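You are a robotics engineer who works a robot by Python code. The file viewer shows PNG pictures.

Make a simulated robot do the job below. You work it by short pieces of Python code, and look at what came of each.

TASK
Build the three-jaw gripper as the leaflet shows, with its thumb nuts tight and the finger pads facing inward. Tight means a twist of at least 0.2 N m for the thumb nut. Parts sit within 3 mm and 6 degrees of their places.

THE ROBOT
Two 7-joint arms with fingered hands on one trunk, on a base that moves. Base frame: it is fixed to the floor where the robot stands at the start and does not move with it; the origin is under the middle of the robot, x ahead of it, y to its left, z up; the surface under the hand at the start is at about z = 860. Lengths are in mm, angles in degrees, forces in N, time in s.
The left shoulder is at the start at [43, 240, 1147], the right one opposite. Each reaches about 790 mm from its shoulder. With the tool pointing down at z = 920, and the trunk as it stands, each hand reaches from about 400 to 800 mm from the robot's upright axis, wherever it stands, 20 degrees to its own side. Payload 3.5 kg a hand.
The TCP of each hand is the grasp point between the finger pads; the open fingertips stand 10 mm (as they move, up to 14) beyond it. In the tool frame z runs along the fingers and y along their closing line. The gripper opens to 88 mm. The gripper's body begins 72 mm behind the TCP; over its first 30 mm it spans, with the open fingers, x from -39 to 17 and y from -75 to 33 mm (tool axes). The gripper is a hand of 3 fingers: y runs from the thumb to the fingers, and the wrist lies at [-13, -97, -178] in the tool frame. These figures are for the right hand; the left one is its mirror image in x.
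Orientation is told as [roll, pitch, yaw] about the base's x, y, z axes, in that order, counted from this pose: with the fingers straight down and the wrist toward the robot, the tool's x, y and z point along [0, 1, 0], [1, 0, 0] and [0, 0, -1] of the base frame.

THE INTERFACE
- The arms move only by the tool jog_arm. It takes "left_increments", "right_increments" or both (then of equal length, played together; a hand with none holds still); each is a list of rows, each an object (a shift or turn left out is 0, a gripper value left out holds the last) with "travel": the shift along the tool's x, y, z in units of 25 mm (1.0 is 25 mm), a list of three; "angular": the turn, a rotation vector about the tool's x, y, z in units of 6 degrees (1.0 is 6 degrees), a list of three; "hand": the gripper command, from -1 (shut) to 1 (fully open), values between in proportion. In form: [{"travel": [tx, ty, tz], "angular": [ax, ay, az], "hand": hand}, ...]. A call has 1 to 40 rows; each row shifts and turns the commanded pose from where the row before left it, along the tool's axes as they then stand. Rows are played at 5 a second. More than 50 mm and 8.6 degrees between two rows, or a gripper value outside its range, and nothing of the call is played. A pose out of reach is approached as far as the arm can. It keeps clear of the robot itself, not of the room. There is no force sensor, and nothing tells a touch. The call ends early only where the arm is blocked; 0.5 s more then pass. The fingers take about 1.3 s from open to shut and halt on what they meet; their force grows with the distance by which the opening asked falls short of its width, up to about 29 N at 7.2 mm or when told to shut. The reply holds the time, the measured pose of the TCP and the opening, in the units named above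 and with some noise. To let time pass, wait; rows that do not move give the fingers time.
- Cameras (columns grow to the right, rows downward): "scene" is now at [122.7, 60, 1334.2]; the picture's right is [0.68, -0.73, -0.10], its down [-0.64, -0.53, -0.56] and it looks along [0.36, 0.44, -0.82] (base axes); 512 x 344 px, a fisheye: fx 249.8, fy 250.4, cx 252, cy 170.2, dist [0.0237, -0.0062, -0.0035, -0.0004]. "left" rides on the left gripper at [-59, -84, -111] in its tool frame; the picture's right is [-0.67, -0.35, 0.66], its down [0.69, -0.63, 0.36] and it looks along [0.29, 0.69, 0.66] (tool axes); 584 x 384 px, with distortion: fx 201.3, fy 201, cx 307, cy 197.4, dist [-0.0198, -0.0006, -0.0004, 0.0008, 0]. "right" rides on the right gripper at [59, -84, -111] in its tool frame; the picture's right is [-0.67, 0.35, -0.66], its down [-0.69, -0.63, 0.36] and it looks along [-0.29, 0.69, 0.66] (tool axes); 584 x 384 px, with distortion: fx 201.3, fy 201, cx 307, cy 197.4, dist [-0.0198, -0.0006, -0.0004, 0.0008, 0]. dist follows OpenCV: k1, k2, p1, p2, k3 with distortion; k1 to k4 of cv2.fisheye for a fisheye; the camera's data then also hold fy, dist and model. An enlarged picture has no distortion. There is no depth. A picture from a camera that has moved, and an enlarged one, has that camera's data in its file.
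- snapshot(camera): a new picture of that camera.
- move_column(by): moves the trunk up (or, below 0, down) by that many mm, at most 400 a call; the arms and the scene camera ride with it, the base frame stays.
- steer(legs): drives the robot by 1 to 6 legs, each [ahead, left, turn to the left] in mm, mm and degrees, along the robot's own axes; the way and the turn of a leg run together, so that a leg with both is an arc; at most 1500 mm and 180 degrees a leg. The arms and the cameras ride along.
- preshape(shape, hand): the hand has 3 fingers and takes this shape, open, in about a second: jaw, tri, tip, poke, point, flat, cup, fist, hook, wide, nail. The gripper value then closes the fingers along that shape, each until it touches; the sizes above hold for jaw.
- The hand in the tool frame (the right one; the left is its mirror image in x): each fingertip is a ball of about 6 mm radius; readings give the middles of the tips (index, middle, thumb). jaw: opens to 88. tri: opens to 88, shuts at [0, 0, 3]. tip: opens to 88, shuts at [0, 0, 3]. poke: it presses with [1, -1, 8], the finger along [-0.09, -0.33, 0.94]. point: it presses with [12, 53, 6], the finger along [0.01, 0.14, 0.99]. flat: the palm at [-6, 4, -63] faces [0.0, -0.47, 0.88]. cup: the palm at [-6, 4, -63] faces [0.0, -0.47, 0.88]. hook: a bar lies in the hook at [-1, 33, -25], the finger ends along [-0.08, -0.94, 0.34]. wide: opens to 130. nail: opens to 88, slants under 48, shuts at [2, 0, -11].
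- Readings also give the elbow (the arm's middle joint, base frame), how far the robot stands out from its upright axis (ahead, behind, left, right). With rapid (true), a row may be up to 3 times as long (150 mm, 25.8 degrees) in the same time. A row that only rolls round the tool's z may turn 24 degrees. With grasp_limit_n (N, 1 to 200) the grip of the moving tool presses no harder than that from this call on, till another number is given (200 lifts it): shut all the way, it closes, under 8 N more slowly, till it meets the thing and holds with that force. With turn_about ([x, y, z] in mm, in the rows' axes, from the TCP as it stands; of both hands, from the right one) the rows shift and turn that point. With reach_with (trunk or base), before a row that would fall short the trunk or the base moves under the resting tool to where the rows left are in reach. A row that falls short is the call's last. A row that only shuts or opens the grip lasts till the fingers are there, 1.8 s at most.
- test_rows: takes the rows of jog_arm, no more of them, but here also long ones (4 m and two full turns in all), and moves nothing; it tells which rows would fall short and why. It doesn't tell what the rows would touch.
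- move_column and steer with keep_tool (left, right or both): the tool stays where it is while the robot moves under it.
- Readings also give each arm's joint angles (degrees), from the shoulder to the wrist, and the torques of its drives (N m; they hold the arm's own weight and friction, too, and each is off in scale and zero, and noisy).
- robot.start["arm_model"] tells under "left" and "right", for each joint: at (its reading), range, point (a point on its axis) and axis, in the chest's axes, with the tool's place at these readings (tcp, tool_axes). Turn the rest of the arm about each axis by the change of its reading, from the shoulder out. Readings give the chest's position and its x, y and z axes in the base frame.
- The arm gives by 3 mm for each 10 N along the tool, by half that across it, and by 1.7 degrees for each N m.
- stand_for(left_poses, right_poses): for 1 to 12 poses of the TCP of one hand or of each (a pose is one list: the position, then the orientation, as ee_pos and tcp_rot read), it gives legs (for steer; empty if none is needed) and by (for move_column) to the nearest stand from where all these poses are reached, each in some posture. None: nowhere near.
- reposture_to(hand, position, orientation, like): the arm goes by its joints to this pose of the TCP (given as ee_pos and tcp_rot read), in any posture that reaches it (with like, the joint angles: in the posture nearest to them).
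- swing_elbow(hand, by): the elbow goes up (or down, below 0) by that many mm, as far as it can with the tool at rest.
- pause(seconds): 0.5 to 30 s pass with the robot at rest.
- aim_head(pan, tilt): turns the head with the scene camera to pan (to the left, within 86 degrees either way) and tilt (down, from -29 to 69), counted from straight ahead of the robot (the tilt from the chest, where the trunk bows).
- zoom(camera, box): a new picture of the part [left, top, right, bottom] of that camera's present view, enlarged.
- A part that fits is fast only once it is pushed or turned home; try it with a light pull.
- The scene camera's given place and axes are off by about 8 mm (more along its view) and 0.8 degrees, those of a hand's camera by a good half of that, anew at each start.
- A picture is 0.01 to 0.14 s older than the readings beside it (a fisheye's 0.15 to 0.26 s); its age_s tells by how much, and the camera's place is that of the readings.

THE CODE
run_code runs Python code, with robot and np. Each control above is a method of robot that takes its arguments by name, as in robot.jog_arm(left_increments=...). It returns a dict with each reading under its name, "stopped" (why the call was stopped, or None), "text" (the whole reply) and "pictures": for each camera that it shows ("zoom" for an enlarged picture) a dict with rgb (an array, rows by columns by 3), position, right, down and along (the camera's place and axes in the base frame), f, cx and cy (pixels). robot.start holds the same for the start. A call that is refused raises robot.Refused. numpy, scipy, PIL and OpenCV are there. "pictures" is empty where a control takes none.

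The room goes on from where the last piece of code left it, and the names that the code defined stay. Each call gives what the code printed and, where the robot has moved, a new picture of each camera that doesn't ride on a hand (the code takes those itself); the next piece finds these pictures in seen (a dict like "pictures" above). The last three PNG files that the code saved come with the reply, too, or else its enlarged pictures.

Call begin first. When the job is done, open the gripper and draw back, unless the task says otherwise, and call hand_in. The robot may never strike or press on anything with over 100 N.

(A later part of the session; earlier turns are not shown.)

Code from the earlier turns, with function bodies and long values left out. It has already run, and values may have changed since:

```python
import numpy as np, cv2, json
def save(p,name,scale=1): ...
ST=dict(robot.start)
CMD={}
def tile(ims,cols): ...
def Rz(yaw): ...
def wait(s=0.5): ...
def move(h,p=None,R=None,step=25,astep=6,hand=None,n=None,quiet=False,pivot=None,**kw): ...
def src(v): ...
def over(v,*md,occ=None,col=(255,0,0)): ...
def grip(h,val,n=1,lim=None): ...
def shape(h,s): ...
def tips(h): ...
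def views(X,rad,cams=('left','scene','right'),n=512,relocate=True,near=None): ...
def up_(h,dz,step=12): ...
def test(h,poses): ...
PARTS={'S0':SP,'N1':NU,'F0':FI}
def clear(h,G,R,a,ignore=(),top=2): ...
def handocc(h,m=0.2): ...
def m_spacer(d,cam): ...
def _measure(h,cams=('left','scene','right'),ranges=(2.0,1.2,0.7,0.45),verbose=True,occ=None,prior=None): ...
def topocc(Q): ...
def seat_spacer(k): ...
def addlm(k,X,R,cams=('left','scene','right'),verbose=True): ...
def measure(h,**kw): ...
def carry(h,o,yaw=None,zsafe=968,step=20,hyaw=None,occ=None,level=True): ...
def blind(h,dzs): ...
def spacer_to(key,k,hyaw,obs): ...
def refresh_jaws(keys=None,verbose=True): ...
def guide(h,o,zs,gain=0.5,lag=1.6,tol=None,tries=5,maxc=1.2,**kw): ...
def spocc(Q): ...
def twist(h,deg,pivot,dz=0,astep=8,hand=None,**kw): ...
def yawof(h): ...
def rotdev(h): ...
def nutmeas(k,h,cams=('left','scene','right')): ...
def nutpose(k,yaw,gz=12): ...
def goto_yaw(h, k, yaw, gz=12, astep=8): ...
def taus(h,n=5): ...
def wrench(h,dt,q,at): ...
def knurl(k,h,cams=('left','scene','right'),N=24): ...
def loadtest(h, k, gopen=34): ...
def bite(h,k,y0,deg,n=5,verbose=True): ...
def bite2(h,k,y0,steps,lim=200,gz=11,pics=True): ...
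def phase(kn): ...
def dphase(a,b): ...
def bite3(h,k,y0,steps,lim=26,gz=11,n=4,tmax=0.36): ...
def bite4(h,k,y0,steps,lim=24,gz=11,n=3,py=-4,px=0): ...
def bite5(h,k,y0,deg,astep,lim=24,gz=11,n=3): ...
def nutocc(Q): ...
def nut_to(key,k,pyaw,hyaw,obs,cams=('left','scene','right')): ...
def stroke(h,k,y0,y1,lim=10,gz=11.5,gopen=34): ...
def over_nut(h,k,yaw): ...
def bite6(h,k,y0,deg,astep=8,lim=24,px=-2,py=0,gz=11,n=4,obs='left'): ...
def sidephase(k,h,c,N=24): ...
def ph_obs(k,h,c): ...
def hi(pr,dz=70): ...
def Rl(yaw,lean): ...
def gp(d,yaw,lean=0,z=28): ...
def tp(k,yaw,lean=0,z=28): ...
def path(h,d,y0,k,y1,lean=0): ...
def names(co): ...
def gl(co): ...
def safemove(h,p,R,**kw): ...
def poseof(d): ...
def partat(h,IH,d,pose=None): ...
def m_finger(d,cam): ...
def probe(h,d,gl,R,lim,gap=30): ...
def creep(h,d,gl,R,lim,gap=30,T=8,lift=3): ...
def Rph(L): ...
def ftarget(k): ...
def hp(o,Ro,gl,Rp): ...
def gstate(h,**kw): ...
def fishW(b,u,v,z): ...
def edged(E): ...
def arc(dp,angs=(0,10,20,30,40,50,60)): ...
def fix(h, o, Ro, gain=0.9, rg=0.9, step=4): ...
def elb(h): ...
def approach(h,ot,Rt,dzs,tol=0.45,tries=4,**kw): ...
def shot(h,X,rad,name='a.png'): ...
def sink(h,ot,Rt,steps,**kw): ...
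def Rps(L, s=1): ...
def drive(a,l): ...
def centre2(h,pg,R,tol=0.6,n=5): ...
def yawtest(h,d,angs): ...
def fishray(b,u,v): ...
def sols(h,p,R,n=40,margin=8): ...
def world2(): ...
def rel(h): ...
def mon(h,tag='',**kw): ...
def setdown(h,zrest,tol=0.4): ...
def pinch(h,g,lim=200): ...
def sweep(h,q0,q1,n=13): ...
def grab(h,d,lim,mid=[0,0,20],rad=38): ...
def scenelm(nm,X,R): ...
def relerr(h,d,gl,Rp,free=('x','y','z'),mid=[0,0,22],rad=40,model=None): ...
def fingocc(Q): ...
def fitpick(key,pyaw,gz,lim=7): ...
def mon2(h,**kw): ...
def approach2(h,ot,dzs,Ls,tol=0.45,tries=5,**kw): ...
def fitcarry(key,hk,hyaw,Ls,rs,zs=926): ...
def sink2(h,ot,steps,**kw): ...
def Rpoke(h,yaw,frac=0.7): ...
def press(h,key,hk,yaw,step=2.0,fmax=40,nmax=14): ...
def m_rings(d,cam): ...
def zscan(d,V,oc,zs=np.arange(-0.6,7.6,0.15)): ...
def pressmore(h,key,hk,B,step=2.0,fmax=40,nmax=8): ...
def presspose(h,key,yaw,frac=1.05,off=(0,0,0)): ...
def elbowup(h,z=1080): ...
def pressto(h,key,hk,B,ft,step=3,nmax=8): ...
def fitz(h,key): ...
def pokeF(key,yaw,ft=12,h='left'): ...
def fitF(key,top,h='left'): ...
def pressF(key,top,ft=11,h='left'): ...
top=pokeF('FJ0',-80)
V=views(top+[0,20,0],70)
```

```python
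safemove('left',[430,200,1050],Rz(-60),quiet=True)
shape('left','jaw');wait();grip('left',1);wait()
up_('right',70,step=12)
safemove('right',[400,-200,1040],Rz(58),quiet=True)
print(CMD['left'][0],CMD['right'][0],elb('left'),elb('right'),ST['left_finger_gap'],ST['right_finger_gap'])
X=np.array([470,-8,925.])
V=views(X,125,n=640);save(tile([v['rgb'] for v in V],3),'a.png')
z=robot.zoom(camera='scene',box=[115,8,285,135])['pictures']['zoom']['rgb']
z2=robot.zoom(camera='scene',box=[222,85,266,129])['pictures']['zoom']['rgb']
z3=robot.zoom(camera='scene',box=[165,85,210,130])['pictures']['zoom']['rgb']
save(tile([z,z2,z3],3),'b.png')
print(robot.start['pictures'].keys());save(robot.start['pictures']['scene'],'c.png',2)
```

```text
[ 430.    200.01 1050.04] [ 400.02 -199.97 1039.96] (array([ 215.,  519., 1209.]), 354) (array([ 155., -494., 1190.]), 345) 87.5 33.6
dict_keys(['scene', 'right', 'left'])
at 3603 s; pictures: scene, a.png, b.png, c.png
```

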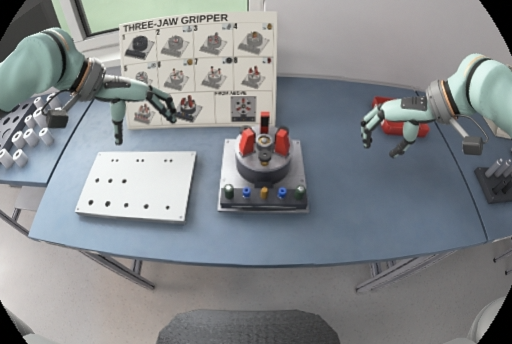

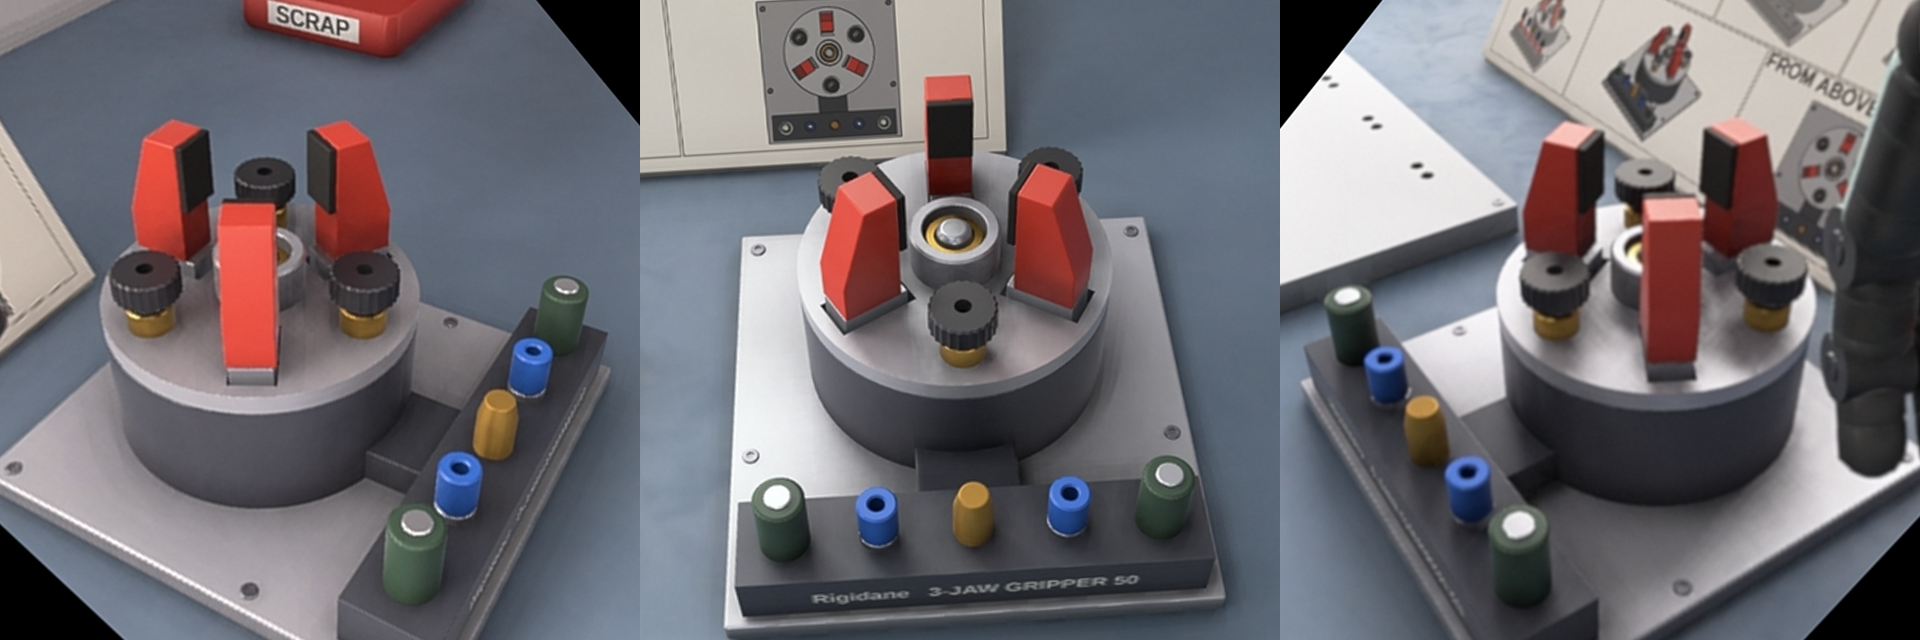

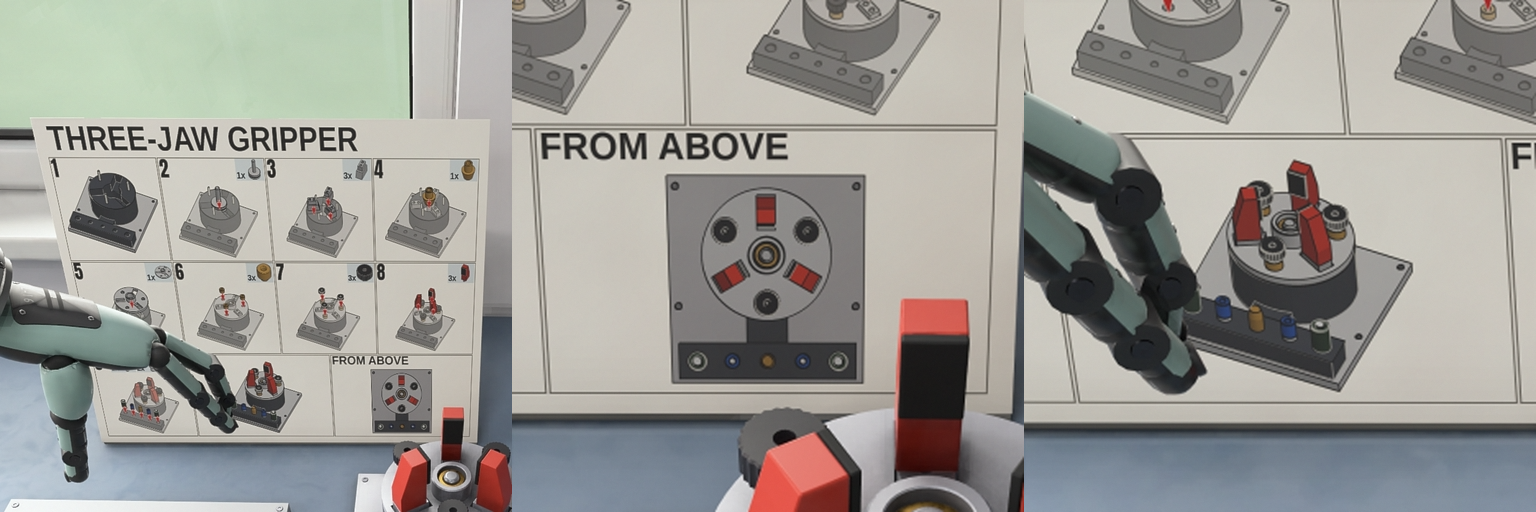

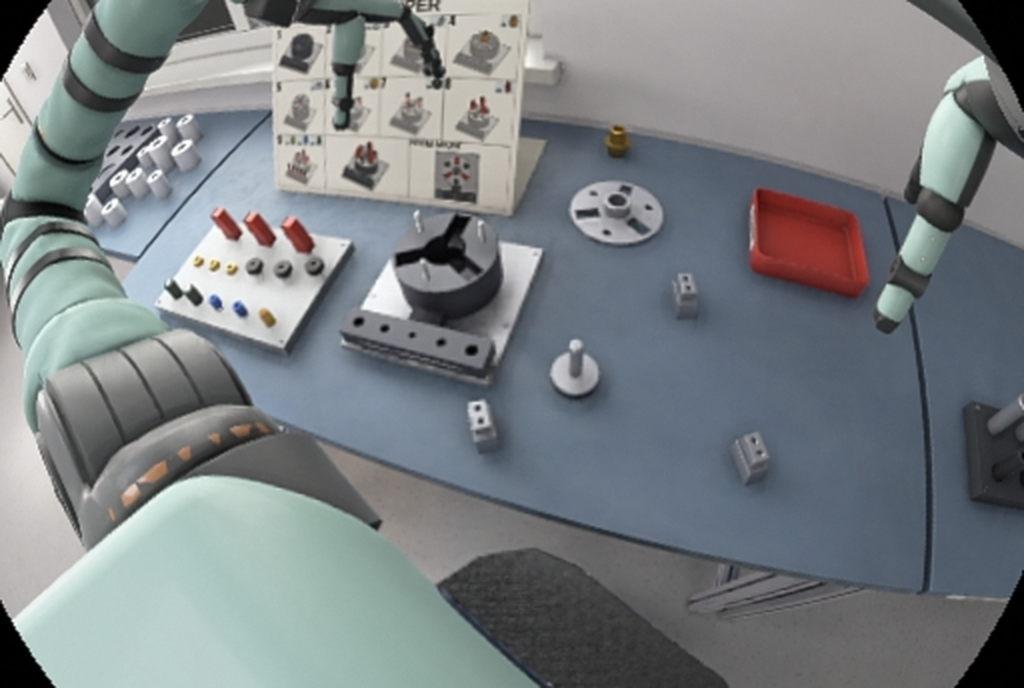

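```python
shape('right','jaw');wait();grip('right',1);wait()
r=robot.pause(seconds=3)
print(r['left_finger_gap'],r['right_finger_gap'],r['stopped'])
b=robot.zoom(camera='scene',box=[205,105,325,225])['pictures']['zoom']['rgb'];save(b,'a.png',1.5)
```

```text
87.5 88.0 None
at 3609 s; pictures: scene, a.png
```

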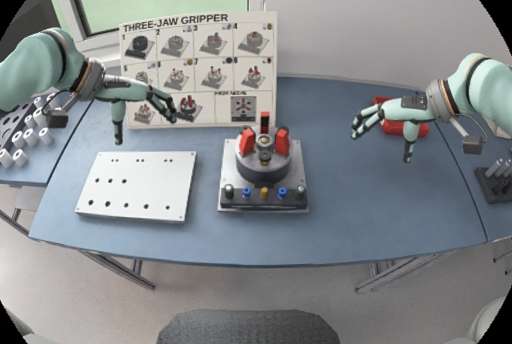

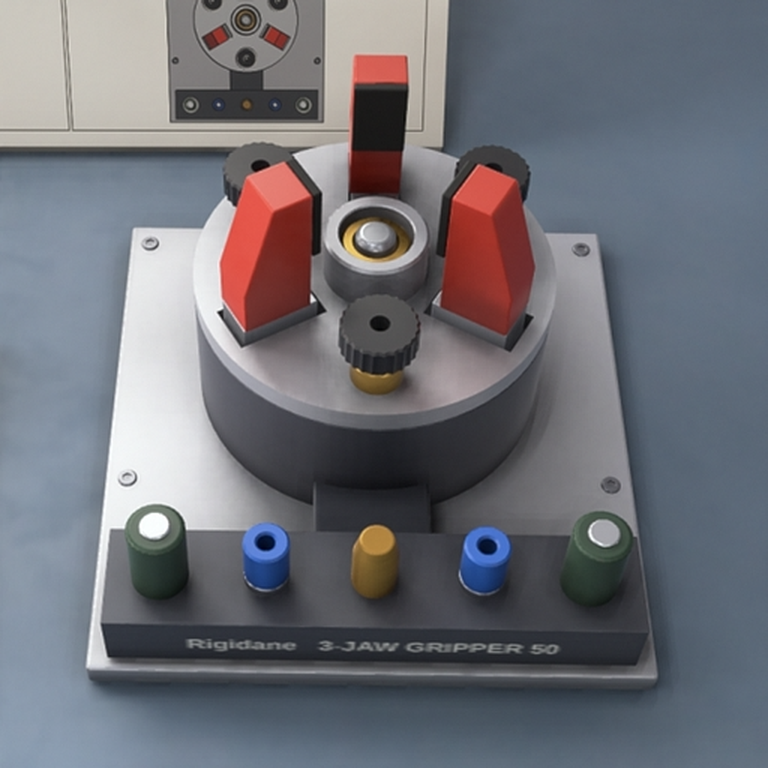

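Request:
hand_in()

```text
Handed in.
```

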